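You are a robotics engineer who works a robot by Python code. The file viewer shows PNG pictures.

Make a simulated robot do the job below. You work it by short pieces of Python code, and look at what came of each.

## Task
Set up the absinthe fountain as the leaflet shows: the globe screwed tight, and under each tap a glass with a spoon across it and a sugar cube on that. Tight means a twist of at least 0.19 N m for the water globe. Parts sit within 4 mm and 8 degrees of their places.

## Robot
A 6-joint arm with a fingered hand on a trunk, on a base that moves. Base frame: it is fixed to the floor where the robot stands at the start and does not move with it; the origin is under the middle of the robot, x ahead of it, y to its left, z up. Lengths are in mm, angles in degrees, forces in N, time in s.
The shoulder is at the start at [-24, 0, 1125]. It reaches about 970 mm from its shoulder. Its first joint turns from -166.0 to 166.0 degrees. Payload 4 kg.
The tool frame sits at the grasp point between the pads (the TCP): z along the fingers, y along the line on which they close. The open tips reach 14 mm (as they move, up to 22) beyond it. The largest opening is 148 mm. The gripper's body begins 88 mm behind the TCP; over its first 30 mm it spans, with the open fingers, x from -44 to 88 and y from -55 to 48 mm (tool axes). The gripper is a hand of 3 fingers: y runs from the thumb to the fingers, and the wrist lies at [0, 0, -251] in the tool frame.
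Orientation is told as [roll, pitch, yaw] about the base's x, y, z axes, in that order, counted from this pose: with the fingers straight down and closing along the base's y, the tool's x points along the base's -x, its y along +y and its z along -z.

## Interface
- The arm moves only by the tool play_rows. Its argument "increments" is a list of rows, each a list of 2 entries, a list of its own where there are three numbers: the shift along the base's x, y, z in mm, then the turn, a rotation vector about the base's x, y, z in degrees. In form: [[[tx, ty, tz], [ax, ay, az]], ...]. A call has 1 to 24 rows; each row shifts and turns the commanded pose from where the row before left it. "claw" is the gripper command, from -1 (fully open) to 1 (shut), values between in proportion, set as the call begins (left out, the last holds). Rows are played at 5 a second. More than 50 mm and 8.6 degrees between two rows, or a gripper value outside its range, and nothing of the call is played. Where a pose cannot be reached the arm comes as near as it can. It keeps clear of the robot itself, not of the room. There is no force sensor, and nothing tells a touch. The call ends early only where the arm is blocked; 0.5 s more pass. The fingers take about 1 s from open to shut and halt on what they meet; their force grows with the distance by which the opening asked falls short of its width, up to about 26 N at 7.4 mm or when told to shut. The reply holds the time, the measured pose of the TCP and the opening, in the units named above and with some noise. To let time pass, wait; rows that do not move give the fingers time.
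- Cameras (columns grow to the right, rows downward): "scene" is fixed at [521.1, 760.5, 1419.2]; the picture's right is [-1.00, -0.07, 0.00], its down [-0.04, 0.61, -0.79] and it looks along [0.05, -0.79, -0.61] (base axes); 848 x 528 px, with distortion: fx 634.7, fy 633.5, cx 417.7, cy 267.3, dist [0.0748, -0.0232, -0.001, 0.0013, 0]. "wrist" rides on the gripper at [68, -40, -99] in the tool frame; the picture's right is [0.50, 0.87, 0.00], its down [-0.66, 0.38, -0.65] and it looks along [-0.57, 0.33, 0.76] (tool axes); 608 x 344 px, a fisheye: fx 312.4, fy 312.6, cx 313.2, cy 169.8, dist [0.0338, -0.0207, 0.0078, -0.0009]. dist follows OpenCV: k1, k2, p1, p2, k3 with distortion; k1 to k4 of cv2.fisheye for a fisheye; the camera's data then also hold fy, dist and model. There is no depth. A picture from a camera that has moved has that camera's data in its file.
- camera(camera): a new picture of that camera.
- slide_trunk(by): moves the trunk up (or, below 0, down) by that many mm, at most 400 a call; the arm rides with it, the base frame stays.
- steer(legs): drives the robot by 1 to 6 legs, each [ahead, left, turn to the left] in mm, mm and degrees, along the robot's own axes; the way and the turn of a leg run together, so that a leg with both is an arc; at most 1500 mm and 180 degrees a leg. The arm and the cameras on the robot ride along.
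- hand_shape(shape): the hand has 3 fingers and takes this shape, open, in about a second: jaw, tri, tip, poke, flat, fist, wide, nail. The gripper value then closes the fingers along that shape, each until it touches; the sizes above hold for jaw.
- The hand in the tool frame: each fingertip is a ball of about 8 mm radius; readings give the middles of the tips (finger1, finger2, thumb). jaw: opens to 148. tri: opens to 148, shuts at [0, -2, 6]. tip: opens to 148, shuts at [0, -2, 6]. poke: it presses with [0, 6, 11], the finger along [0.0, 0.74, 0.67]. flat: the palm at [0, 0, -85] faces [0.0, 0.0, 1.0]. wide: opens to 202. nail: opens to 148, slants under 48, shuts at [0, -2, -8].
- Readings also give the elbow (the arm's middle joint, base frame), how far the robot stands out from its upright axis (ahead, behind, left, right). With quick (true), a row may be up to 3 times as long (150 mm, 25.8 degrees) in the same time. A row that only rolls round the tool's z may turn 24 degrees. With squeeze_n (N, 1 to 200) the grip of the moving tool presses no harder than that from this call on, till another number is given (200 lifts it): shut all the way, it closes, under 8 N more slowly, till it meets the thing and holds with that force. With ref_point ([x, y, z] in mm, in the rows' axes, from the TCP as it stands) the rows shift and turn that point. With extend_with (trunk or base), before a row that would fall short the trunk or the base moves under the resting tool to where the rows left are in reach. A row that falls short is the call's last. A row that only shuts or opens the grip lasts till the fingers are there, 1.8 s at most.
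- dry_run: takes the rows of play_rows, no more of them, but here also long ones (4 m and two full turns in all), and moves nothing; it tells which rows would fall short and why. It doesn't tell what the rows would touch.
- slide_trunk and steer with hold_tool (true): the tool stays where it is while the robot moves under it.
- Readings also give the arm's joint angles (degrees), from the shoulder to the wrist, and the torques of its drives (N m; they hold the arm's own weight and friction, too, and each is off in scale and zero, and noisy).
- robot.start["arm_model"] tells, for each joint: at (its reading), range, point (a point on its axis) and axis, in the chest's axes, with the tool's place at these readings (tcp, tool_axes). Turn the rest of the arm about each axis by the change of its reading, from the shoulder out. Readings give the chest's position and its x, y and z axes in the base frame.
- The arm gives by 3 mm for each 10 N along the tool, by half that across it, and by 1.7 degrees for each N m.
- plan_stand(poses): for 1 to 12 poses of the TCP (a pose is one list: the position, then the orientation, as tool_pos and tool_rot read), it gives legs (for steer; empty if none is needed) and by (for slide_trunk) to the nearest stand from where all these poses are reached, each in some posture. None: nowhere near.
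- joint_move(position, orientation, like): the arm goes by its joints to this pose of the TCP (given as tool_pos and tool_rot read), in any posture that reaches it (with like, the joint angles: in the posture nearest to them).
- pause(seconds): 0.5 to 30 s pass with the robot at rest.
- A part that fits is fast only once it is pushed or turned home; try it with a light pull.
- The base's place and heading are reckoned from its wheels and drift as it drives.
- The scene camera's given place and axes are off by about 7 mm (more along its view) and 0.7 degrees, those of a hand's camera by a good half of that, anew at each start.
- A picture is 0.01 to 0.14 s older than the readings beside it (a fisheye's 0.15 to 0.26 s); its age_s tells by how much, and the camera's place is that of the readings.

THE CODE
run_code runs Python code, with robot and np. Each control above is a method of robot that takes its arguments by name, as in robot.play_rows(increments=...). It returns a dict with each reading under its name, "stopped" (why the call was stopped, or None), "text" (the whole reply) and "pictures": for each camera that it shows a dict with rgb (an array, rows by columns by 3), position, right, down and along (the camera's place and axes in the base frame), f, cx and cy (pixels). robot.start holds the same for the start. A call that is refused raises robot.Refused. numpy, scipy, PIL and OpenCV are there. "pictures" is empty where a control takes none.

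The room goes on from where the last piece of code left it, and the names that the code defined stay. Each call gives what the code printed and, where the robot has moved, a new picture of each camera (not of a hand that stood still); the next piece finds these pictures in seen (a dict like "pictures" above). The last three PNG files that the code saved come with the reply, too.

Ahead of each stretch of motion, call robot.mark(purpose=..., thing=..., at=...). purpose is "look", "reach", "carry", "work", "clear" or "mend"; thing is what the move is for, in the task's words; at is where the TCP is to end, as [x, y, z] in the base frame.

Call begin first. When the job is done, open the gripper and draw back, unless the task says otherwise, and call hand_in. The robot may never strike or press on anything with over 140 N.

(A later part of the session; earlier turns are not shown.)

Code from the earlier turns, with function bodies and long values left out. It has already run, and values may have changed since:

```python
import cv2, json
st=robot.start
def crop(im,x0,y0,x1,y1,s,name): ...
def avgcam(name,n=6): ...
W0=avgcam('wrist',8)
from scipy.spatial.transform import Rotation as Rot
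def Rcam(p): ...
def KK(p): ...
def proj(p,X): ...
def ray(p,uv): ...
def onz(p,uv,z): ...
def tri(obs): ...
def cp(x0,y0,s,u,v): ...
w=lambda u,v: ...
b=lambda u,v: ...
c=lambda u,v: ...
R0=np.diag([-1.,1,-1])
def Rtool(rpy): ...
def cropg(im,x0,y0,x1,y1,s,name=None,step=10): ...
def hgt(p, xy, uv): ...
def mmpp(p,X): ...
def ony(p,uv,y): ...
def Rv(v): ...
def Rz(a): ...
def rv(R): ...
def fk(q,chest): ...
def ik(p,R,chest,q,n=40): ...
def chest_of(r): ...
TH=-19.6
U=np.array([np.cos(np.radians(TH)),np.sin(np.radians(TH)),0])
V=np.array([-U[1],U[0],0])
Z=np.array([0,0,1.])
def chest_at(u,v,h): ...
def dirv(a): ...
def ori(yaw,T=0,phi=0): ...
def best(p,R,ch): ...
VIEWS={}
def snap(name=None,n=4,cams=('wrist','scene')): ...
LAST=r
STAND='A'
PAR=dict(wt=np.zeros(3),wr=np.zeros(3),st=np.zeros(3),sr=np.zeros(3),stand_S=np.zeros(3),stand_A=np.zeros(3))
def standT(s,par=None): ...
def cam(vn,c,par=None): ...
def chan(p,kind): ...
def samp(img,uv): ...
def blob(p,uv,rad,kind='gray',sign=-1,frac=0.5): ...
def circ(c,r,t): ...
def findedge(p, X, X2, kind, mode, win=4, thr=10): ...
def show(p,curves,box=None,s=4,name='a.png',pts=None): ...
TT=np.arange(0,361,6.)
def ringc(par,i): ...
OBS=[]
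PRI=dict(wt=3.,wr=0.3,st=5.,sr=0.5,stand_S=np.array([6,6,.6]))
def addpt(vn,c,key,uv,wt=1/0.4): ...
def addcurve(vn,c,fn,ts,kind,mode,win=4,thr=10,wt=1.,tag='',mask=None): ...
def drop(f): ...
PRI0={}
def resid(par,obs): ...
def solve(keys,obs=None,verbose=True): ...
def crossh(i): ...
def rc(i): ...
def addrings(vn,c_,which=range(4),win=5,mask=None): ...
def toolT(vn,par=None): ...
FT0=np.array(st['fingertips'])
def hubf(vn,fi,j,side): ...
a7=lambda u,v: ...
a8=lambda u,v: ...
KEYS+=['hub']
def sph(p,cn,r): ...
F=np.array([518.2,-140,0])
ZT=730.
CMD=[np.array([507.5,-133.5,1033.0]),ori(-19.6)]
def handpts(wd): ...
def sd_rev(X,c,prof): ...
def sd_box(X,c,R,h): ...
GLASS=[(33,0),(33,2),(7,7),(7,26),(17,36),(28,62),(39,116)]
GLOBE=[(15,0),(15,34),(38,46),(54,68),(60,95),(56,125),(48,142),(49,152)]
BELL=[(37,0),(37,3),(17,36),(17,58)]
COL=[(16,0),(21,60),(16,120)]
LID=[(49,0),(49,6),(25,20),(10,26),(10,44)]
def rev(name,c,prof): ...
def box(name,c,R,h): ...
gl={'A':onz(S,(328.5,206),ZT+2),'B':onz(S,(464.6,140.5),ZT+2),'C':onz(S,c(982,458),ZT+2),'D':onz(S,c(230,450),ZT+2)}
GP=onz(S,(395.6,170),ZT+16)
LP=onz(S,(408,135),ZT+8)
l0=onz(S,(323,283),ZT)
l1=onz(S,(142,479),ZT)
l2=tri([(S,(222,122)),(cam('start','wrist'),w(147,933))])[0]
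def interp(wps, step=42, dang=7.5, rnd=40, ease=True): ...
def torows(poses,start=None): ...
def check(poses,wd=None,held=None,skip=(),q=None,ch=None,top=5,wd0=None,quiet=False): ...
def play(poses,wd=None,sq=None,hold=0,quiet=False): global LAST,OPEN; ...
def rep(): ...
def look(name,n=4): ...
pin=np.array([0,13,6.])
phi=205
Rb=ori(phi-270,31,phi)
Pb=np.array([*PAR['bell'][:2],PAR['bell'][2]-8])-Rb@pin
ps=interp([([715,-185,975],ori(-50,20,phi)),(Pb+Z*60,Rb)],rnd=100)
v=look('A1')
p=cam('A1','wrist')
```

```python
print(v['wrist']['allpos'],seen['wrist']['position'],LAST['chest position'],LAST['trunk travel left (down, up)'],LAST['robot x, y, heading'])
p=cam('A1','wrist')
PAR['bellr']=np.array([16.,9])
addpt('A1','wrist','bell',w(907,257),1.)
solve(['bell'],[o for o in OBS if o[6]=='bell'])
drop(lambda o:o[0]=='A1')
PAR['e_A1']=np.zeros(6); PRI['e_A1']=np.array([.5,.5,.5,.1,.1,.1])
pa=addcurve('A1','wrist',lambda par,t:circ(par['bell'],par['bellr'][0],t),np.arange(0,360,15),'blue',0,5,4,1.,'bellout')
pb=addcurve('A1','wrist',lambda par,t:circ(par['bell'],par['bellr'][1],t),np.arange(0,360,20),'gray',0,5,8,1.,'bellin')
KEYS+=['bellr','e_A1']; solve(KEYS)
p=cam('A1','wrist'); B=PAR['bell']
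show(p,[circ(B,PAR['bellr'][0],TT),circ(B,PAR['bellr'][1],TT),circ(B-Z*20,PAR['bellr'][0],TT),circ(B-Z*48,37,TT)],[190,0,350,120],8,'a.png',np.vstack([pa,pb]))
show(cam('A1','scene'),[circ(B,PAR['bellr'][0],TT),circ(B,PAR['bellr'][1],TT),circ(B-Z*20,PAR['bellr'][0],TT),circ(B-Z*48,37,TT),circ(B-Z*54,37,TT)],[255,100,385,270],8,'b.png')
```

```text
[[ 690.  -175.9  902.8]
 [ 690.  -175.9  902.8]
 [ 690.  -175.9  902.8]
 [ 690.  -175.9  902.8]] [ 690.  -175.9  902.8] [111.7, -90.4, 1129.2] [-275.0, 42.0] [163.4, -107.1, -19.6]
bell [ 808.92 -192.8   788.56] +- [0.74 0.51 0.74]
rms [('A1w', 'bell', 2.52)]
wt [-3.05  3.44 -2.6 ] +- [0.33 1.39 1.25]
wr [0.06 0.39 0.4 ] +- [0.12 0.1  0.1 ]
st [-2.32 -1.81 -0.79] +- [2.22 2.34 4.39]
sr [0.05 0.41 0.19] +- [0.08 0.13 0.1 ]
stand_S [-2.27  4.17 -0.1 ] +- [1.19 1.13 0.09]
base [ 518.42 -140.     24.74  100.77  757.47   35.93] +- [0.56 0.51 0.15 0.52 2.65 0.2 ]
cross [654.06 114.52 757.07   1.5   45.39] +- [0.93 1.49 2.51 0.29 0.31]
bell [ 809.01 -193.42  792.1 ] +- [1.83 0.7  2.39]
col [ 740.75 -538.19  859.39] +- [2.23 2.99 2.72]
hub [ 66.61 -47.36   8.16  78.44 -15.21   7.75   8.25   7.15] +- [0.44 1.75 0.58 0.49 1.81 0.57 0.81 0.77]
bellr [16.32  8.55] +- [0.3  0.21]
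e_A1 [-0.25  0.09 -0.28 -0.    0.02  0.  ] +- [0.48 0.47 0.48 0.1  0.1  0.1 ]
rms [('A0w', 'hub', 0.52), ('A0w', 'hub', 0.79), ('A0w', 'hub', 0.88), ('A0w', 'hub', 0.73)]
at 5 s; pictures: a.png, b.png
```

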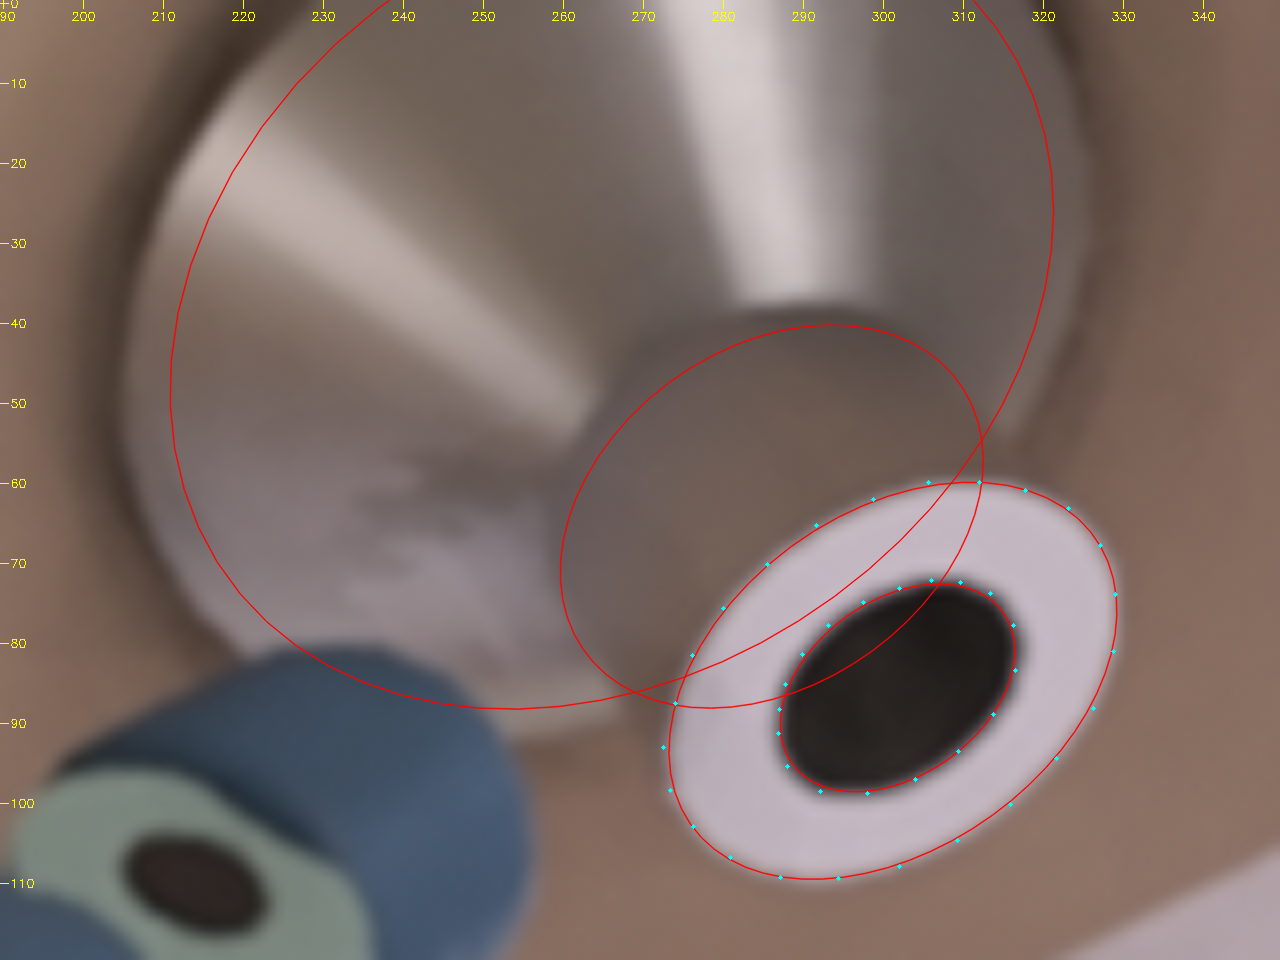

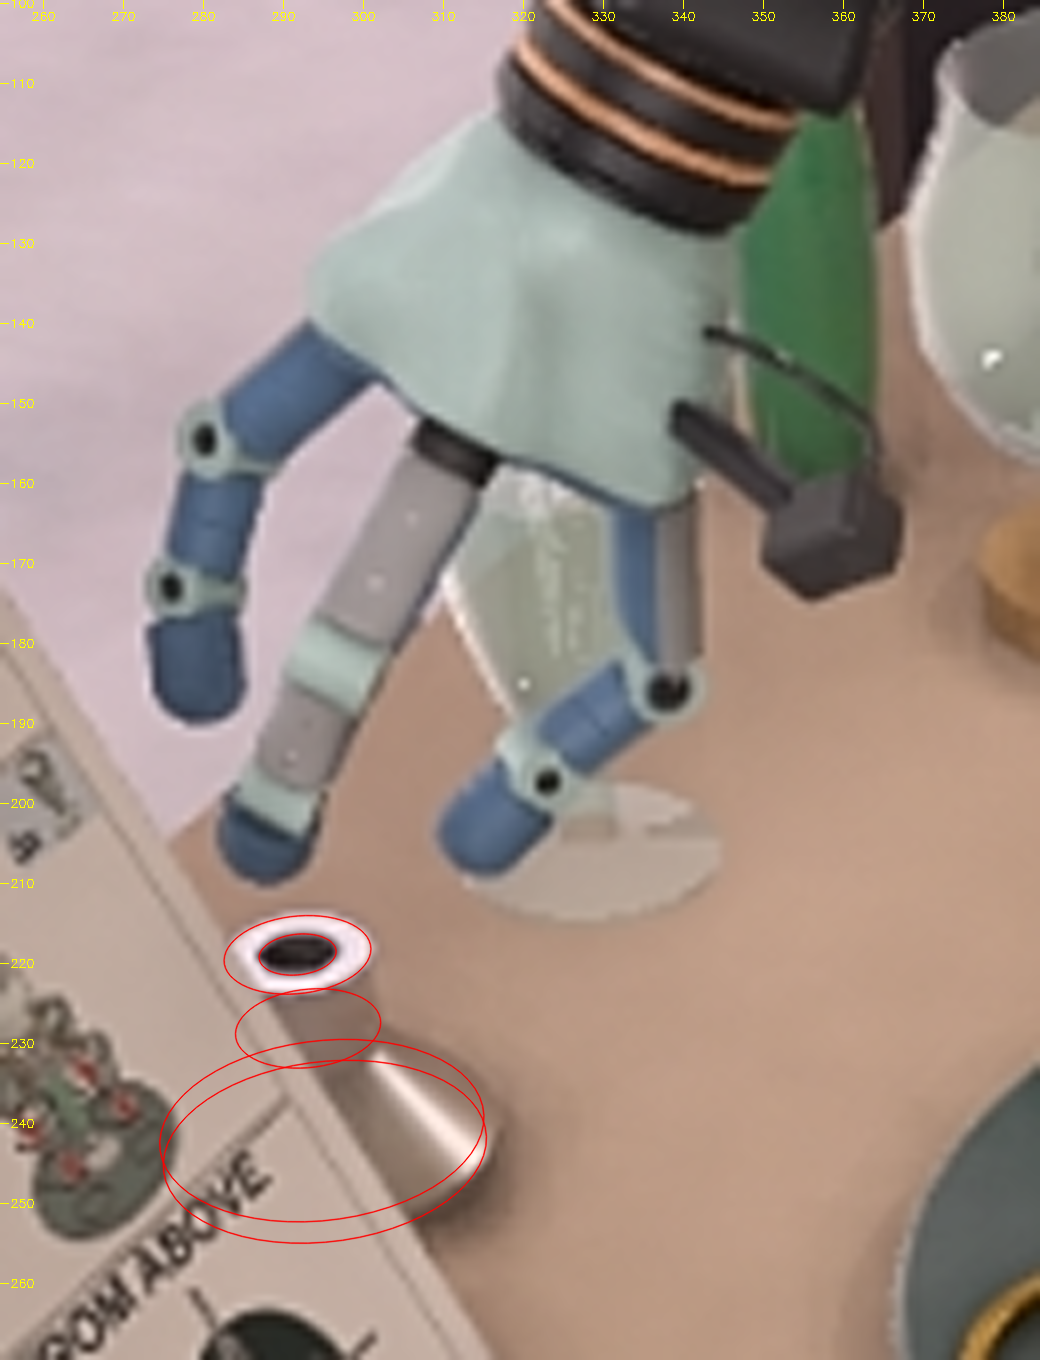

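```python
for i in range(4):
    r=robot.pause(seconds=0.5); p=robot.camera(camera='wrist')['pictures']['wrist']
    R=Rtool(r['tool_rot'])
    print(r['clock'],r['tool_pos'],r['tool_rot'],p['position'],rv(Rcam(p)@Rcam(VIEWS['A1']['wrist']).T),R.T@(p['position']-r['tool_pos']),r['joint angles'],r['joint torques'],r['width'],r['chest position'])
    d=cv2.phaseCorrelate(VIEWS['A1']['wrist']['f32'][10:110,260:350].mean(2),p['rgb'][10:110,260:350].mean(2).astype(np.float32)); print('  shift',d[0])
print(CMD[0],Rot.from_matrix(CMD[1]@R0).as_euler('xyz',degrees=True),LAST['tool_rot'])
```

```text
5.2 [794.8, -200.5, 839.4] [31.1, 0.0, -65.0] [ 689.8 -175.9  902.4] [-0.03 -0.1  -0.01] [ 66.67 -40.04 -97.73] [-3.7, 47.0, 0.0, 89.6, 60.2, 22.4, -95.2] [-0.25, -22.23, -0.2, -6.48, 0.31, 0.12, -0.15] 58.9 [111.7, -90.4, 1129.2]
  shift (-1.647191888794886, -1.660628633283828)
5.7 [794.8, -200.4, 839.5] [31.1, 0.0, -65.0] [ 689.7 -175.8  902.5] [-0.04 -0.1   0.02] [ 66.71 -40.12 -97.78] [-3.8, 47.0, 0.0, 89.6, 60.2, 22.4, -95.2] [-0.31, -21.99, -0.14, -6.56, 0.23, 0.12, -0.09] 58.9 [111.7, -90.5, 1129.2]
  shift (-1.515398129415253, -1.4305473090174559)
6.2 [794.8, -200.5, 839.5] [31.1, 0.0, -65.0] [ 689.7 -175.9  902.5] [-0.04 -0.1   0.02] [ 66.71 -40.12 -97.78] [-3.8, 47.0, 0.0, 89.6, 60.2, 22.4, -95.2] [-0.32, -21.95, -0.24, -6.6, 0.24, 0.14, -0.08] 58.9 [111.7, -90.5, 1129.2]
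  shift (-1.5700715169206205, -1.497326354854728)
6.8 [794.8, -200.4, 839.5] [31.1, 0.0, -65.0] [ 689.7 -175.9  902.5] [-0.04 -0.1   0.02] [ 66.62 -40.15 -97.8 ] [-3.8, 47.0, 0.0, 89.6, 60.2, 22.4, -95.2] [-0.48, -22.22, -0.35, -6.57, 0.27, 0.18, -0.08] 58.9 [111.7, -90.5, 1129.2]
  shift (-1.498617187280182, -1.4643428689793225)
[ 795.64 -199.02  838.37] [ 31.   0. -65.] [30.9, 0.1, -64.9]
at 7 s; pictures: scene, wrist
```

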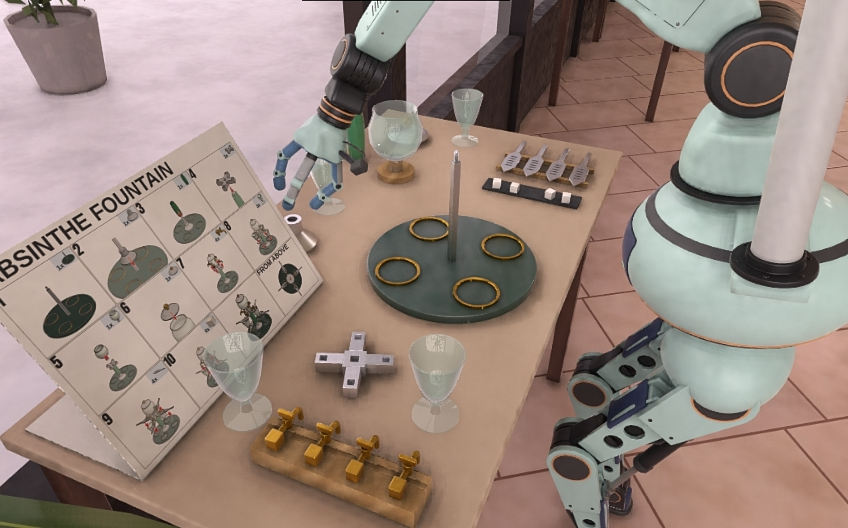

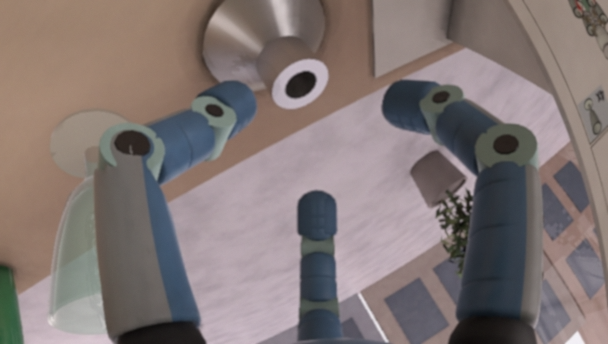

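```python
LAST=r
RC_T=Rot.from_matrix([Rtool(st['tool_rot']).T@Rcam(W0),Rtool(r['tool_rot']).T@Rcam(p)]).mean().as_matrix()
print(np.round(Rtool(st['tool_rot']).T@Rcam(W0),4)*100,np.round(Rtool(r['tool_rot']).T@Rcam(p),4)*100)
CT=np.array([68.4,-39.5,-99.])
def setPR(v):
    v['R']=Rcam(v['wrist'])@RC_T.T; v['P']=v['wrist']['position']-v['R']@CT
def look(name,n=4,wait=0.5):
    global LAST
    if wait: LAST=robot.pause(seconds=wait)
    v=snap(name,n); v['stand']=STAND; setPR(v); v['cmd']=tuple(CMD); v['last']={k:x for k,x in LAST.items() if k!='pictures'}
    PAR['e_'+name]=np.zeros(6); PRI['e_'+name]=np.array([.3,.3,.3,.06,.06,.06])
    print(name,'P',v['P'],'P-read',v['P']-LAST['tool_pos'],'P-cmd',v['P']-CMD[0],'rot-cmd',rv(v['R']@CMD[1].T),'w',LAST['width'])
    return v
for k in ('start','A0'): 
    o=VIEWS[k]['P'].copy(); setPR(VIEWS[k]); print(k,VIEWS[k]['P']-o)
PAR['e_A0']=np.zeros(6); PRI['e_A0']=np.array([.7,.7,.7,.12,.12,.12]); KEYS+=['e_A0']
v=look('A1',6,0); drop(lambda o:o[0]=='A1')
pa=addcurve('A1','wrist',lambda par,t:circ(par['bell'],par['bellr'][0],t),np.arange(0,360,15),'blue',0,5,4,1.,'bellout')
pb=addcurve('A1','wrist',lambda par,t:circ(par['bell'],par['bellr'][1],t),np.arange(0,360,20),'gray',0,5,8,1.,'bellin')
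def hubf(vn,fi,j,side,key=None):
    def hub(par):
        h=par['hub']; a=np.degrees(np.arctan2(FT0[fi,1],FT0[fi,0])); t=h[3*j+2] if fi<2 else h[6+j]
        r_,z_=(h[3*j],h[3*j+1]) if key is None else par[key][2*j:2*j+2]
        x=dirv(a)*r_+dirv(a+90)*t*side+Z*z_; P,R=toolT(vn,par); return (R@x+P)[None]
    return hub
PAR['hub60']=np.array([62.,-42,47,-12]); KEYS+=['hub60']
a8=lambda u,v:cp(255,100,8,u,v)
for c_,fi,j,side,uv,rad in [('scene',1,0,-1,a8(204,440),2.8),('scene',1,1,-1,a8(171,587),2.6),('scene',2,0,1,a8(668,691),3.8),('scene',2,1,1,a8(547,781),2.8),
  ('wrist',0,0,-1,w(1514,432),None),('wrist',0,1,-1,w(1318,291),None),('wrist',2,0,1,w(396,431),None),('wrist',2,1,1,w(642,331),None)]:
    u2=blob(cam('A1',c_),uv,rad,frac=.45) if rad else uv
    addpt('A1',c_,hubf('A1',fi,j,side,'hub60'),u2,1/0.4 if c_=='scene' else 1/1.2)
solve(KEYS)
cc=[]
for vn,c_,nm in [('start','scene','a.png'),('A1','scene','b.png'),('A1','wrist','c.png')]:
    P,R=toolT(vn); p=cam(vn,c_); ft=FT0 if vn=='start' else np.array(LAST['fingertips']); show(p,[sph(p,R@t+P,8) for t in ft],None,None,nm)
```

```text
[[ 50.03 -65.53 -56.59]
 [ 86.59  37.85  32.72]
 [ -0.02 -65.37  75.68]] [[ 50.08 -65.48 -56.61]
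 [ 86.56  38.02  32.6 ]
 [  0.18 -65.32  75.72]]
start [-0.51 -0.99  0.06]
A0 [-0.94 -0.44 -0.1 ]
A1 P [ 795.56 -202.02  838.07] P-read [ 0.76 -1.62 -1.43] P-cmd [-0.08 -3.   -0.3 ] rot-cmd [ 0.   -0.05  0.01] w 58.9
wt [-3.5  0.7 -1.2] +- [0.31 1.36 1.35]
wr [0.06 0.46 0.31] +- [0.11 0.11 0.13]
st [-0.39  0.12  4.16] +- [2.5  2.57 2.68]
sr [0.09 0.39 0.1 ] +- [0.09 0.14 0.11]
stand_S [-2.22  3.86 -0.07] +- [1.19 1.2  0.14]
base [ 517.21 -140.18   24.87  100.46  755.93   35.82] +- [0.8  0.75 0.17 0.35 2.31 0.15]
cross [651.86 113.93 755.5    1.63  45.24] +- [0.99 1.08 2.23 0.31 0.26]
bell [ 806.75 -192.45  790.71] +- [1.33 0.56 2.  ]
col [ 739.25 -535.9   858.04] +- [1.94 2.47 2.41]
hub [ 66.6  -44.61   8.42  78.5  -12.75   8.61   7.98   6.39] +- [0.34 1.92 0.47 0.37 1.97 0.51 0.64 0.71]
bellr [16.26  8.68] +- [0.19 0.17]
e_A1 [ 0.01 -0.04 -0.01 -0.    0.01  0.  ] +- [0.3  0.3  0.29 0.06 0.06 0.06]
e_A0 [-0.06  0.23  0.21  0.01 -0.03  0.04] +- [0.64 0.62 0.46 0.08 0.08 0.11]
hub60 [ 61.03 -41.4   48.2  -10.84] +- [0.42 1.96 0.58 2.11]
rms [('A0w', 'hub', 0.55), ('A0w', 'hub', 1.03), ('A0w', 'hub', 0.57), ('A0w', 'hub', 1.52), ('A1s', 'hub', 1.29), ('A1s', 'hub', 0.55), ('A1w', 'hub', 3.39), ('A1w', 'hub', 6.99), ('A1w', 'hub', 1.67), ('A1w', 'hub', 5.29)]
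at 7 s; pictures: a.png, b.png, c.png
```

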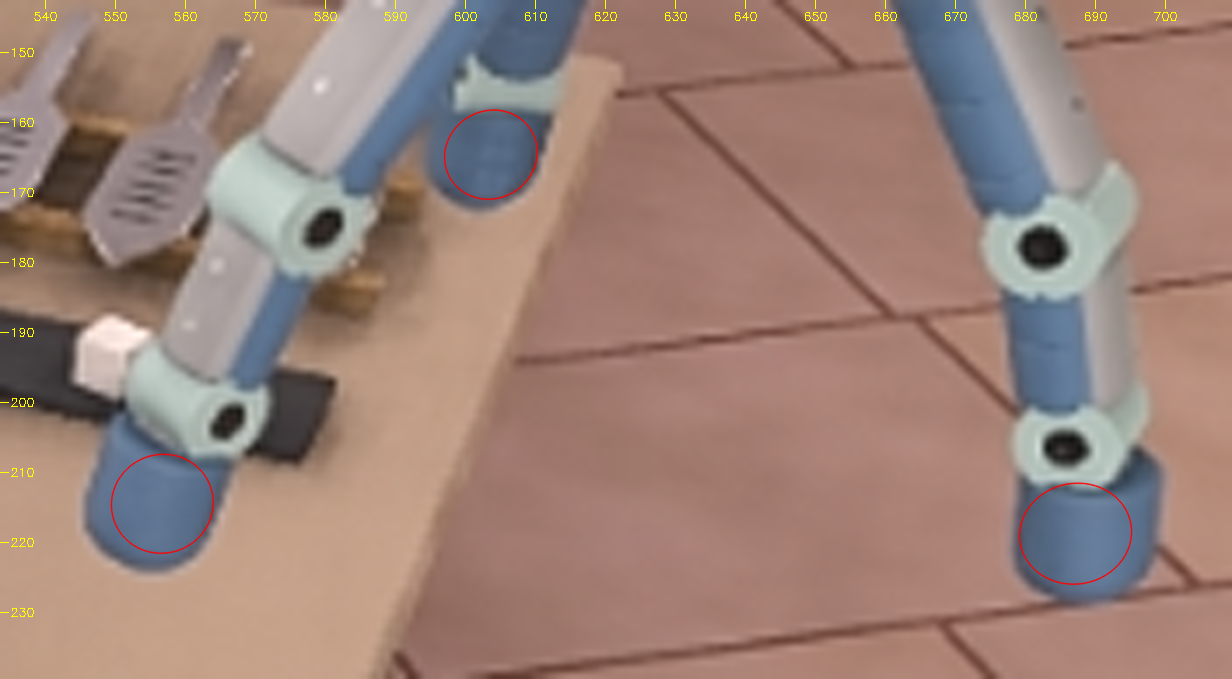

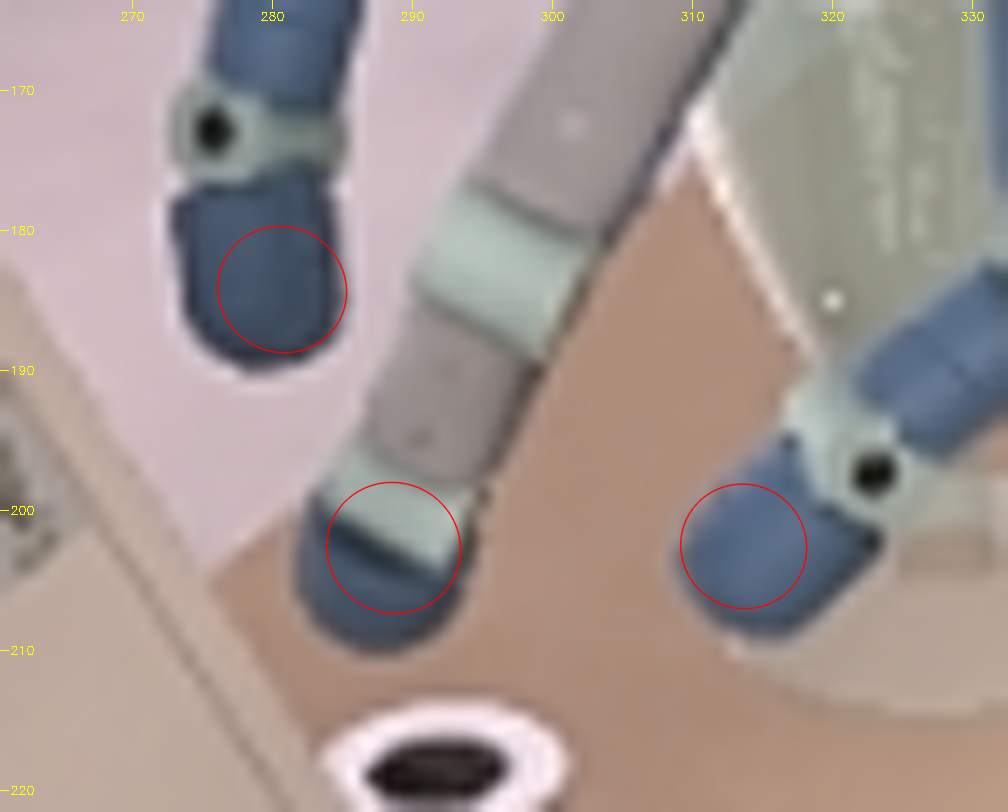

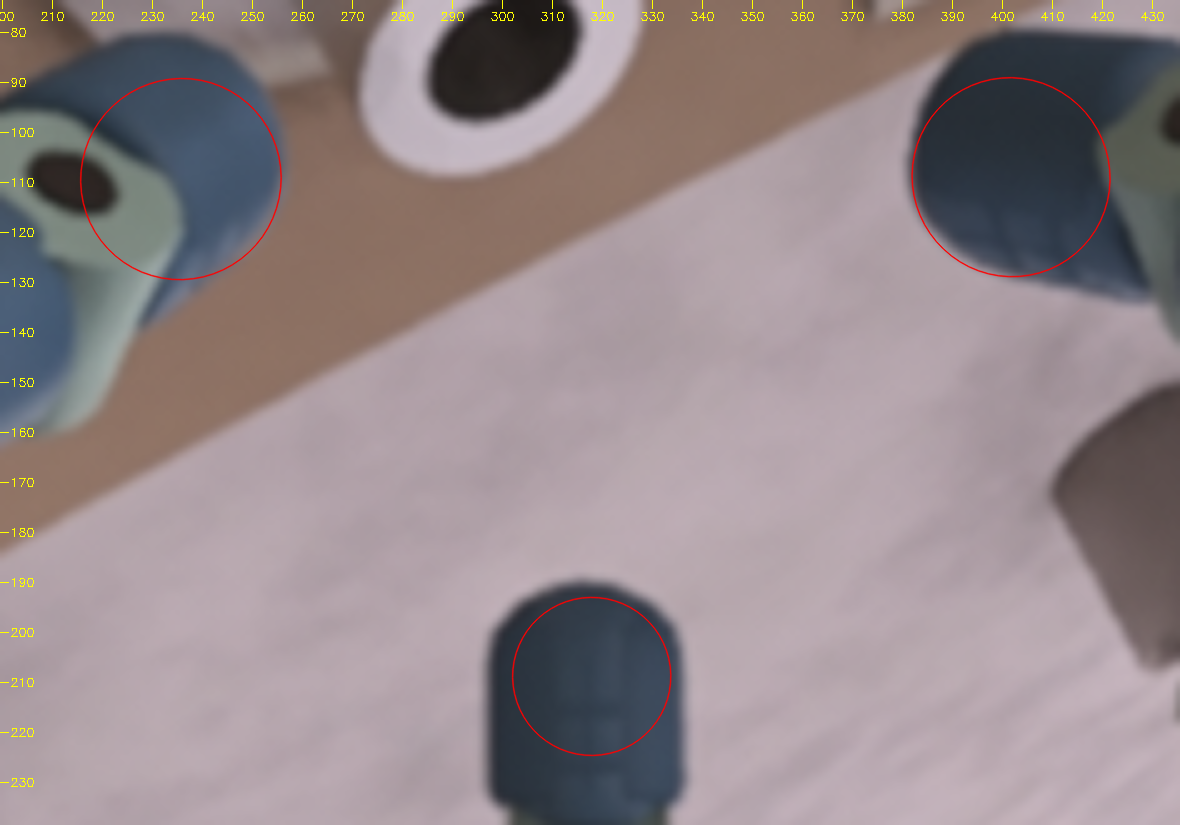

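```python
drop(lambda o:o[6]=='hub')
PAR['hubT']=np.array([66.,-44,78,-12]); PAR['hubT60']=np.array([61.,-41,46,-14]); KEYS+=['hubT','hubT60']
PRI['hub']=np.array([9,9,1,9,9,1,1,1.]); PRI0['hub']=np.array([66,-44,8.5,78,-12,8,9,8.])
a7=lambda u,v:cp(535,40,7,u,v); a8=lambda u,v:cp(390,0,8,u,v); a9=lambda u,v:cp(255,100,8,u,v)
for vn,c_,fi,j,side,uv,rad in [('start','scene',0,0,1,a7(1036,968),5),('start','scene',0,1,1,a7(1058,1168),4.3),('start','scene',1,0,-1,a7(317,948),4.3),('start','scene',1,1,-1,a7(220,1142),3.7),
  ('A0','scene',0,0,1,a8(828,766),3.3),('A0','scene',0,1,1,a8(861,969),2.8),('A0','scene',1,0,-1,a8(247,671),3.8),('A0','scene',1,1,-1,a8(181,847),3.3),
  ('A0','wrist',0,0,-1,w(1600,431),None),('A0','wrist',0,1,-1,w(1533,225),None),('A0','wrist',2,0,1,w(333,428),None),('A0','wrist',2,1,1,w(375,221),None),
  ('A1','scene',1,0,-1,a9(204,440),2.8),('A1','scene',1,1,-1,a9(171,587),2.6),('A1','scene',2,0,1,a9(668,691),3.8),('A1','scene',2,1,1,a9(547,781),2.8),
  ('A1','wrist',0,0,-1,w(1514,432),None),('A1','wrist',0,1,-1,w(1318,291),None),('A1','wrist',2,0,1,w(396,431),None),('A1','wrist',2,1,1,w(642,331),None)]:
    u2=blob(cam(vn,c_),uv,rad,frac=.45) if rad else uv
    if vn=='A1' and c_=='wrist': u2=blob(cam(vn,c_),uv,10 if j else 15,frac=.5) if not(fi==2 and j==0) else uv
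    key={('A1',0):'hub60',('A1',1):'hubT60'}.get((vn,int(fi==2)),'hubT' if fi==2 else None)
    addpt(vn,c_,hubf(vn,fi,j,side,key),u2,1/0.4 if c_=='scene' else 1/1.2)
# fingertip outlines: ball of radius rho, centred dr outward and dz along the tool from the read middle
PAR['tip']=np.array([10.,2,0,2,0]); PRI['tip']=np.array([.5,1.5,1.5,1.5,1.5]); PRI0['tip']=np.array([10,1.5,-.5,1.5,-.5]); KEYS+=['tip']
def tipfn(vn,c_,fi,ft):
    p0=cam(vn,c_)['position']
    def fn(par,t):
        T_=par['tip']; P,R=toolT(vn,par); f=np.array(ft[fi],float); d=np.r_[f[:2],0]/np.hypot(*f[:2]); k=1 if vn!='A1' else 3
        cn=R@(f+d*T_[k]+Z*T_[k+1])+P; v_=cn-p0; v_/=np.linalg.norm(v_); a=R@(Z-d*(0 if vn!='A1' else .55)); a=a-v_*(a@v_); a/=np.linalg.norm(a); b_=np.cross(v_,a); t=np.radians(t)
        return cn+T_[0]*(np.outer(np.cos(t),a)+np.outer(np.sin(t),b_))
    return fn
pp={}
for vn,c_ in [('start','scene'),('A0','scene'),('A1','scene'),('A0','wrist'),('A1','wrist')]:
    ft=FT0 if vn!='A1' else LAST['fingertips']; pp[vn,c_]=[]
    for fi in range(3): pp[vn,c_].append(addcurve(vn,c_,tipfn(vn,c_,fi,ft),np.arange(-60,61,20),'blue',0,3 if c_=='scene' else 6,3,1.2 if c_=='scene' else .5,'tip'))
solve(KEYS)
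for (vn,c_),nm in zip([('start','scene'),('A1','scene'),('A1','wrist')],['a.png','b.png','c.png']):
    ft=FT0 if vn!='A1' else LAST['fingertips']; show(cam(vn,c_),[tipfn(vn,c_,fi,ft)(PAR,TT) for fi in range(3)],None,None,nm,np.vstack(pp[vn,c_]))
```

```text
wt [-3.02  1.28 -2.09] +- [0.29 0.7  0.79]
wr [0.05 0.37 0.47] +- [0.09 0.09 0.09]
st [-2.16 -1.75  3.66] +- [2.21 1.77 2.42]
sr [0.04 0.49 0.11] +- [0.08 0.11 0.1 ]
stand_S [-1.02  4.31  0.05] +- [1.03 1.05 0.13]
base [ 517.   -139.73   24.78  100.34  757.32   35.78] +- [0.64 0.69 0.14 0.3  1.23 0.13]
cross [652.03 113.89 756.83   1.53  45.21] +- [0.82 0.85 1.24 0.29 0.24]
bell [ 806.23 -192.36  791.76] +- [0.9  0.42 1.15]
col [ 738.48 -536.04  858.69] +- [1.53 2.41 1.74]
hub [ 66.78 -46.26   8.73  78.34 -14.03   8.13   8.9    8.1 ] +- [0.31 0.98 0.4  0.34 1.   0.39 0.83 0.68]
bellr [16.26  8.67] +- [0.18 0.16]
e_A1 [-0.02 -0.07 -0.03 -0.01  0.01 -0.  ] +- [0.29 0.29 0.29 0.06 0.06 0.06]
e_A0 [ 0.1   0.38  0.09 -0.   -0.02  0.11] +- [0.6  0.6  0.42 0.08 0.07 0.1 ]
hub60 [ 60.18 -42.53  52.36  -9.33] +- [0.44 1.05 0.47 1.16]
hubT [ 66.07 -45.93  78.33 -14.55] +- [0.7  1.   0.77 1.58]
hubT60 [ 61.23 -43.24  45.38 -13.32] +- [0.54 1.24 0.45 1.3 ]
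tip [10.29  1.85 -1.3   2.68  0.22] +- [0.27 0.34 0.95 0.37 0.95]
rms [('A0w', 'tip', 1.09), ('A0w', 'tip', 0.82), ('A1w', 'tip', 1.55), ('A1w', 'tip', 0.54), ('A1w', 'tip', 0.98)]
at 7 s; pictures: a.png, b.png, c.png
```

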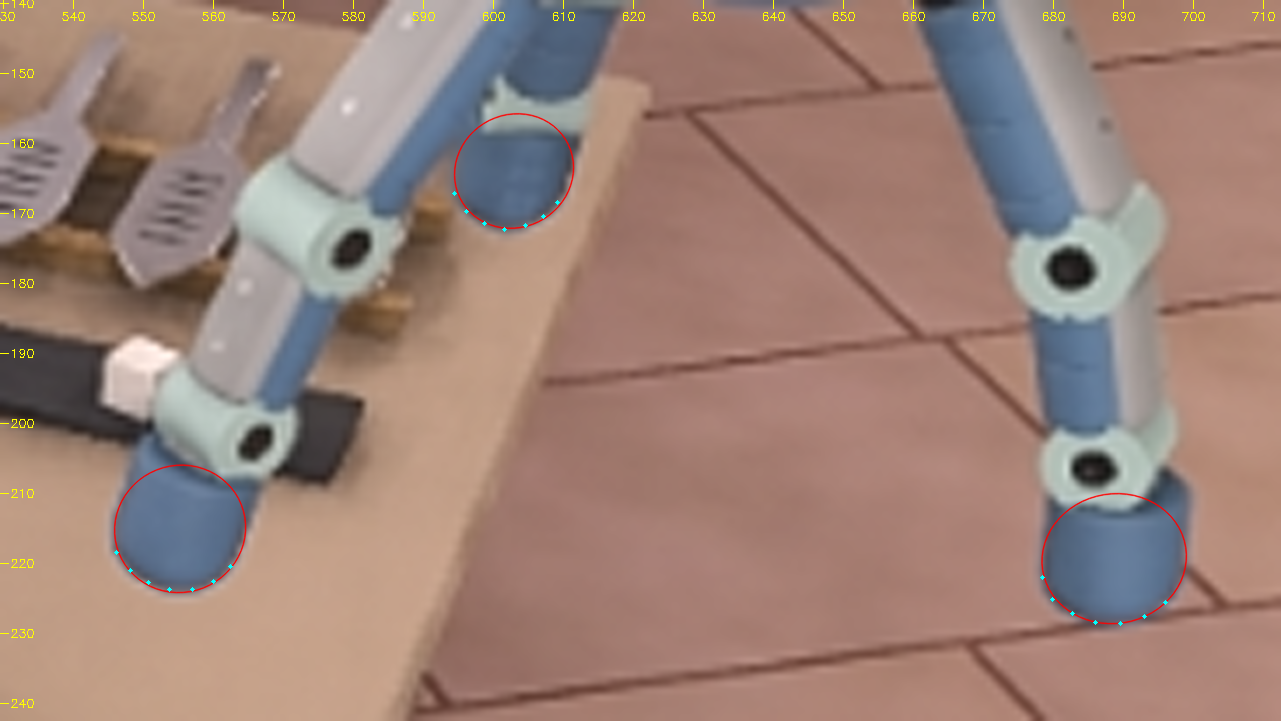

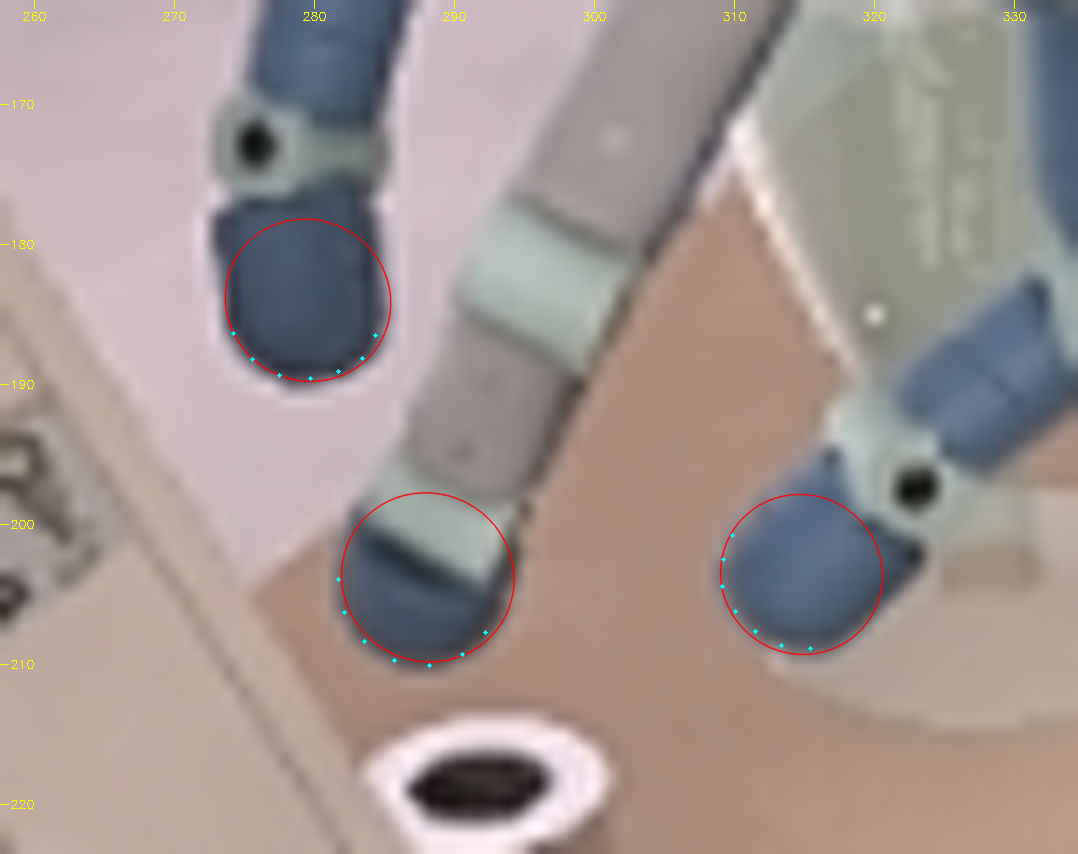

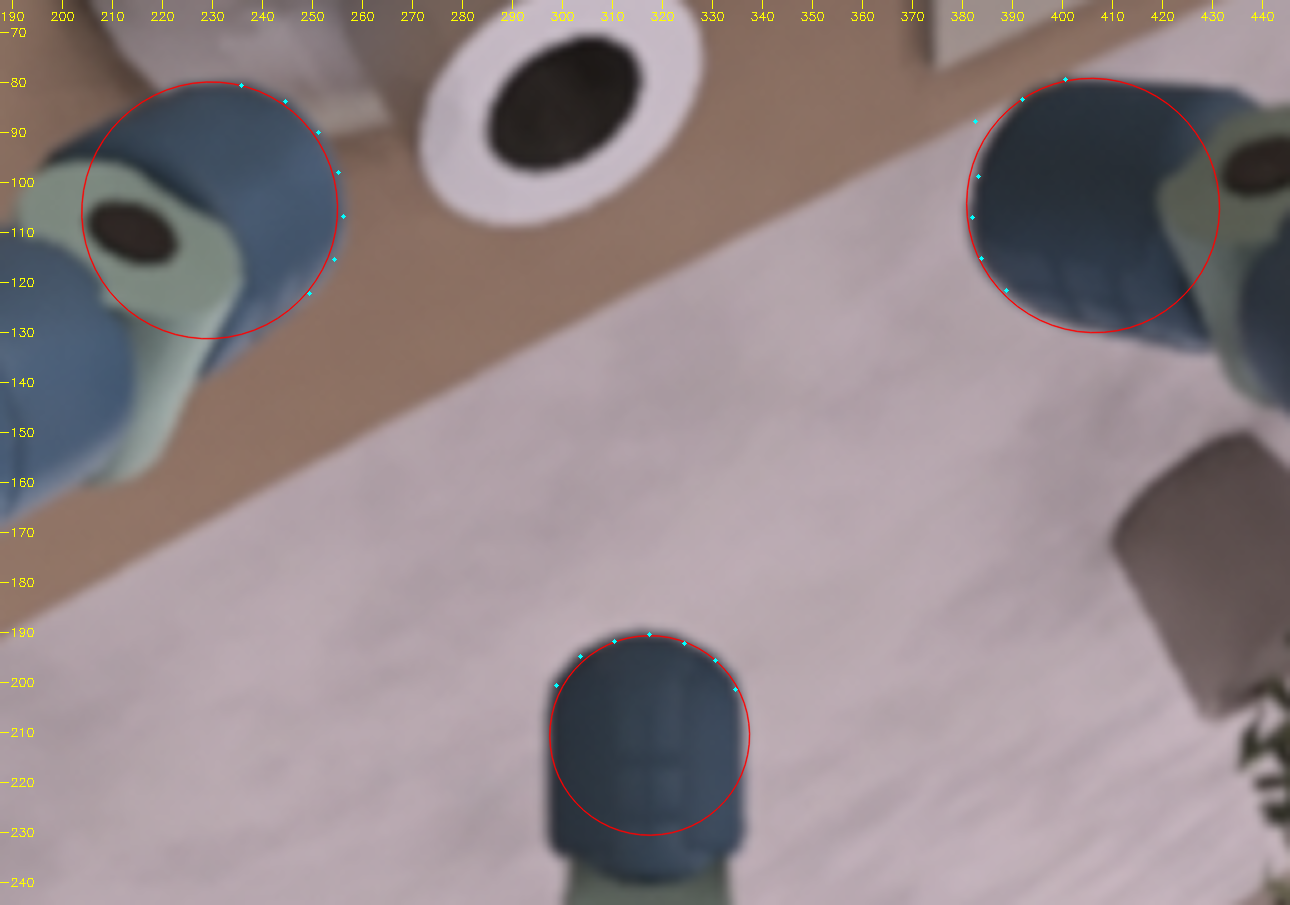

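```python
ZT=738.
def handpts(wd):
    r=8+wd/2; f=wd/148; L=[]
    for a in (30,150,270):
        d=dirv(a); 
        if a==270: h1=(np.interp(wd,[0,60,148],[52,61.2,66]),np.interp(wd,[0,60,148],[-38,-43.2,-46])); h2=(np.interp(wd,[0,60,148],[22,45.4,78.3]),-13.5)
        else: h1=(np.interp(wd,[0,60,148],[52,60.2,66.8]),np.interp(wd,[0,60,148],[-38,-42.5,-46.2])); h2=(np.interp(wd,[0,60,148],[28,52.4,78.3]),np.interp(wd,[0,60,148],[-7,-9.3,-14]))
        J=[d*36-Z*86,d*h1[0]+Z*h1[1],d*h2[0]+Z*h2[1],d*(r+2.4)+Z*6]
        for k in range(3):
            for t in np.linspace(0,1,5)[1:]: L.append([*(J[k]*(1-t)+J[k+1]*t),11.5 if k<2 else 10.3])
    for a in range(0,360,30): L.append([*(dirv(a)*36-Z*99),14]); L.append([*(dirv(a)*28-Z*122),16])
    L.append([0,0,-100,15])
    for z in (-145,-170,-195,-220): L.append([0,0,z,38])
    d=dirv(-30.5); L+= [[*(d*88-Z*106),17],[*(d*96-Z*118),17],[*(d*62-Z*112),10]]
    return np.array(L)
def rebuild():
    global F,gl,GP,LP,l0,l1,l2
    S=cam('A0','scene'); F=np.r_[PAR['base'][:2],0]
    box('table',634*U+40*V+Z*(ZT-20),Rz(TH),[303,572,20])
    rev('base',[*F[:2],ZT],[(150,0),(150,21)]); rev('rod',[*F[:2],754],[(8.5,0),(8.5,192),(4,192.1),(4,212)])
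    gl={'A':onz(S,(328.5,206),ZT+2),'B':onz(S,(464.6,140.5),ZT+2),'C':onz(S,c(982,458),ZT+2),'D':onz(S,c(230,450),ZT+2)}
    for k,g in gl.items(): rev('glass'+k,[g[0],g[1],ZT],GLASS)
    GP=onz(S,(395.6,170),ZT+16); rev('globe',[GP[0],GP[1],ZT+4],GLOBE); rev('stand',[GP[0],GP[1],ZT],[(41,0),(41,16)])
    rev('col',[*PAR['col'][:2],ZT],COL); LP=onz(S,(408,135),ZT+8); rev('lid',[LP[0],LP[1],ZT],LID); rev('bell',[*PAR['bell'][:2],ZT],BELL)
    l0=onz(S,(323,283),ZT); l1=onz(S,(142,479),ZT); l2=tri([(S,(222,122)),(cam('start','wrist'),w(147,933))])[0]
    e1=(l1-l0)/np.linalg.norm(l1-l0); e2=l2-l0; e2-=e1*(e1@e2); Lh=np.linalg.norm(e2); e2/=Lh
    box('leaflet',(l0+l1)/2+e2*Lh/2,np.c_[e1,e2,np.cross(e1,e2)],[np.linalg.norm(l1-l0)/2+3,Lh/2+3,3])
    print(gl,GP,LP,l0,l1,l2)
BELL=[(40,0),(40,5),(16.3,32),(16.3,54)]
rebuild()
print('leaflet corner',tri([(cam('A0','scene'),(323,283)),(cam('A0','wrist'),w(964,474))]),'glassA foot',tri([(cam('A0','scene'),(328.5,206)),(cam('A0','wrist'),w(526,459)),(cam('A1','wrist'),(95,143))]))
def ERR(vn): v=VIEWS[vn]; return toolT(vn)[0]-v['cmd'][0]
Rb=ori(phi-270,29,phi); pin=np.array([0,14,6.]); Pb=PAR['bell']-Z*7-Rb@pin
check([(Pb+Z*30,Rb),(Pb,Rb)],60); check([(Pb,Rb)],41,wd0=41)
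E=ERR('A1'); print(E)
play(interp([(Pb-E+Z*25,Rb),(Pb-E,Rb)],step=25,rnd=15)); v=look('A2')
p=cam('A2','wrist'); B=PAR['bell']; P,R=toolT('A2'); print('neck in tool',R.T@(B-Z*7-P))
show(p,[circ(B,PAR['bellr'][0],TT),circ(B,PAR['bellr'][1],TT),circ(B-Z*22,PAR['bellr'][0],TT),circ(B-Z*49,40,TT)],[150,20,480,280],4,'a.png')
```

```text
{'A': array([ 766.33, -322.37,  740.  ]), 'B': array([ 493.9 , -634.96,  740.  ]), 'C': array([531.75, 193.91, 740.  ]), 'D': array([784.66, 205.64, 740.  ])} [ 642.38 -454.97  754.  ] [ 629.36 -643.16  746.  ] [733.82 -78.7  738.  ] [882.93 311.43 738.  ] [ 872.98 -129.31 1002.39]
leaflet corner (array([734.78, -78.18, 739.59]), [array([-0.7, -0.6]), array([ 0.4, -0.9])]) glassA foot (array([ 765.95, -321.17,  739.51]), [array([0.1, 0.5]), array([ 0.6, -0.2]), array([-0.5,  3.2])])
n 2 ikerr 0.0 qend [ -4.  53.   0.  87.  63.  20. -98.] maxdq [0. 4. 0. 1. 5. 1. 5.] min|J6| 20.0
  clear [('bell', (5.5, 1, 35)), ('table', (10.1, 1, 35)), ('glassA', (18.6, 1, 50)), ('leaflet', (34.3, 0, 5)), ('base', (71.9, 1, 27))]
n 1 ikerr 0.0 qend [ -4.  53.   0.  87.  63.  20. -98.] maxdq [0. 6. 0. 3. 2. 2. 3.] min|J6| 20.0
  clear [('bell', (0.2, 0, 23)), ('table', (14.7, 0, 35)), ('glassA', (18.6, 0, 50)), ('leaflet', (38.8, 0, 3)), ('base', (73.9, 0, 27))]
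[-0.1  -3.07 -0.33]
t 7.9 pos [791.9, -195.9, 784.1] err [-0.7  -0.2   0.55] [ 0.13 -0.05 -0.  ] w 58.9 q [-4.4, 53.3, 0.0, 86.9, 63.0, 20.2, -98.3] 
   tq [-0.45, -22.94, -0.22, -5.94, 0.33, 0.09, -0.08] tips [[33.0, 19.0, 6.5], [-33.1, 19.1, 5.8], [-0.1, -38.2, 6.4]]
A2 P [ 791.93 -196.68  782.15] P-read [ 0.13 -0.88 -2.05] P-cmd [-0.67 -0.98 -1.4 ] rot-cmd [ 0.24 -0.    0.02] w 58.9
neck in tool [-2.12 14.19  4.91]
at 8 s; pictures: scene, wrist, a.png
```

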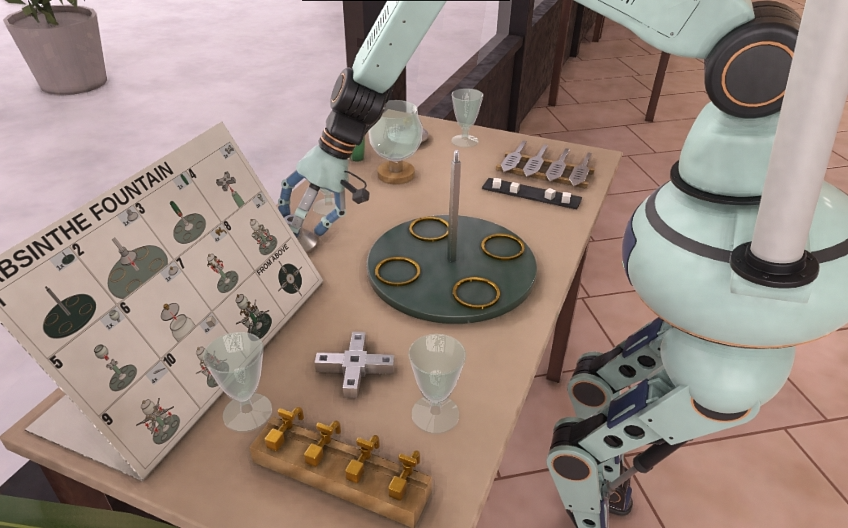

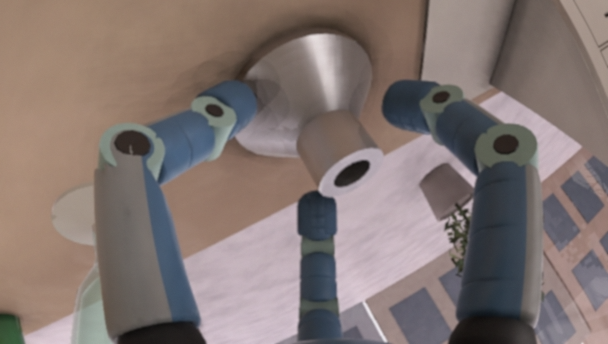

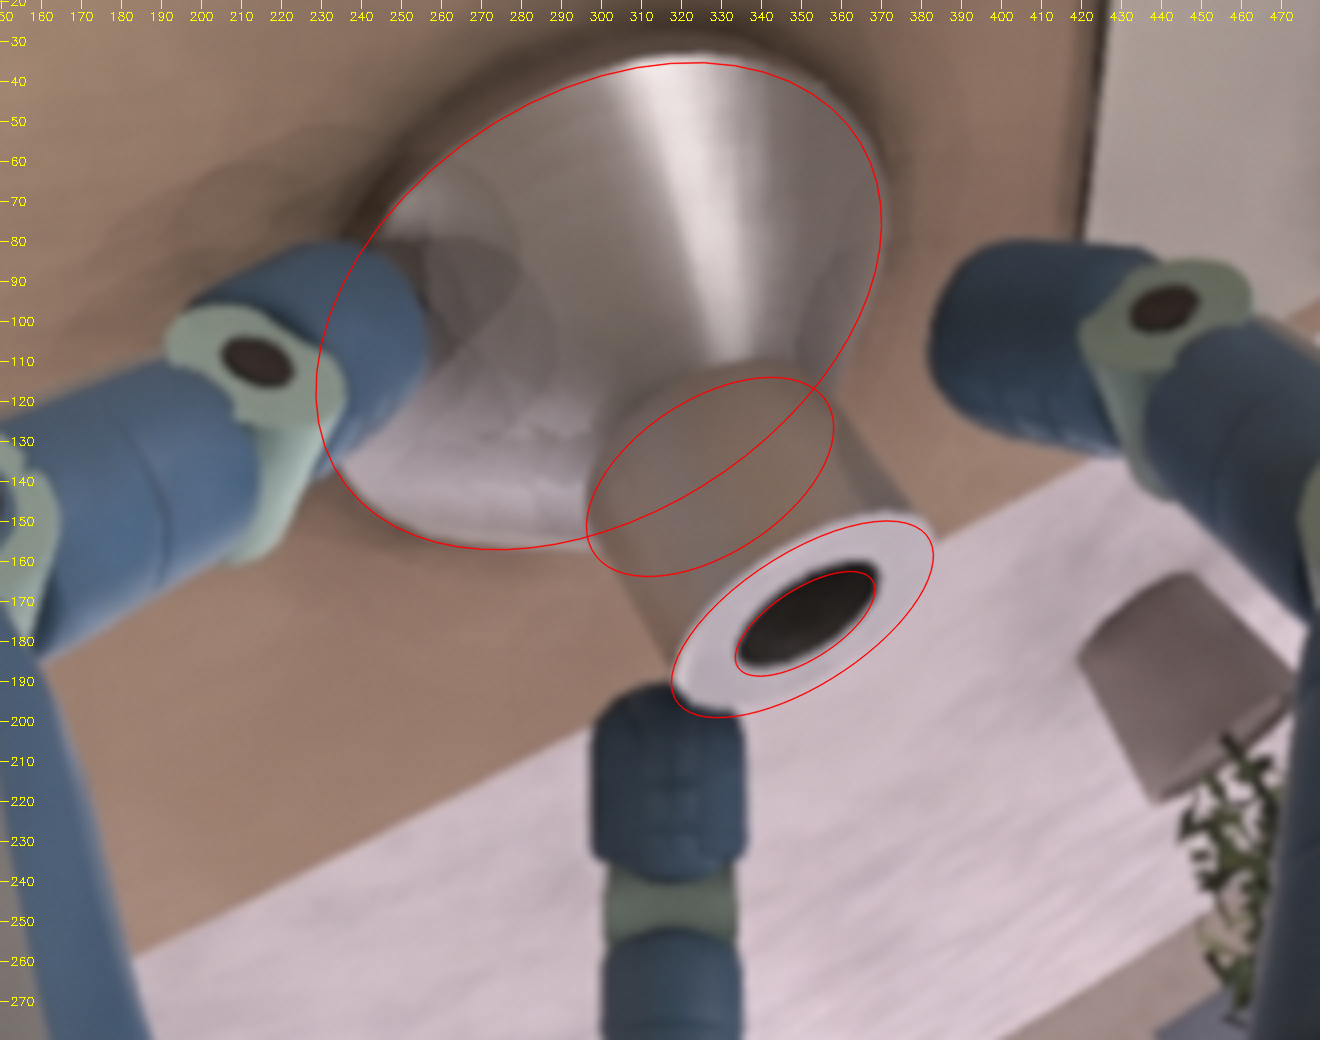

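```python
def fitcirc(vn,X0,rads,kinds,win=5,cm='wrist'):
    PAR['tmp']=np.array(X0,float); n0=len(OBS)
    for it in range(2):
        del OBS[n0:]
        for rr,kd in zip(rads,kinds): addcurve(vn,cm,lambda par,t,rr=rr:circ(par['tmp'],rr,t),np.arange(0,360,12),kd,0,win,4,1.,'tmp')
        solve(['tmp'],OBS[n0:],verbose=it==1)
    del OBS[n0:]; return PAR['tmp'].copy()
x1=fitcirc('A1',B,PAR['bellr'],['blue','gray']); x2=fitcirc('A2',B,PAR['bellr'],['blue','gray'])
print('true - cam based',x1-x2)
for vn in('A1','A2'): v=VIEWS[vn]; print('read-cam',np.array(v['last']['tool_pos'])-v['P'],'cmd-cam',v['cmd'][0]-v['P'], 'fk-cam',fk(v['last']['joint angles'],chest_of(v['last']))[0]-v['P'],v['last']['chest position'],v['last']['robot x, y, heading'])
P,R=toolT('A2'); print('neck in tool',R.T@(x2-Z*7-P))
```

```text
tmp [ 806.18 -192.36  791.84] +- [0.74 0.14 0.7 ]
rms []
tmp [ 805.43 -191.47  791.49] +- [0.92 0.18 0.48]
rms []
true - cam based [ 0.75 -0.89  0.35]
read-cam [-0.76  1.62  1.43] cmd-cam [0.08 3.   0.3 ] fk-cam [-0.26  3.18  0.33] [111.7, -90.5, 1129.2] [163.4, -107.1, -19.6]
read-cam [-0.13  0.88  2.05] cmd-cam [0.67 0.98 1.4 ] fk-cam [0.95 1.99 2.2 ] [111.7, -90.4, 1129.2] [163.4, -107.1, -19.6]
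neck in tool [-0.98 13.75  4.98]
at 8 s; pictures: none, as the robot has not moved
```

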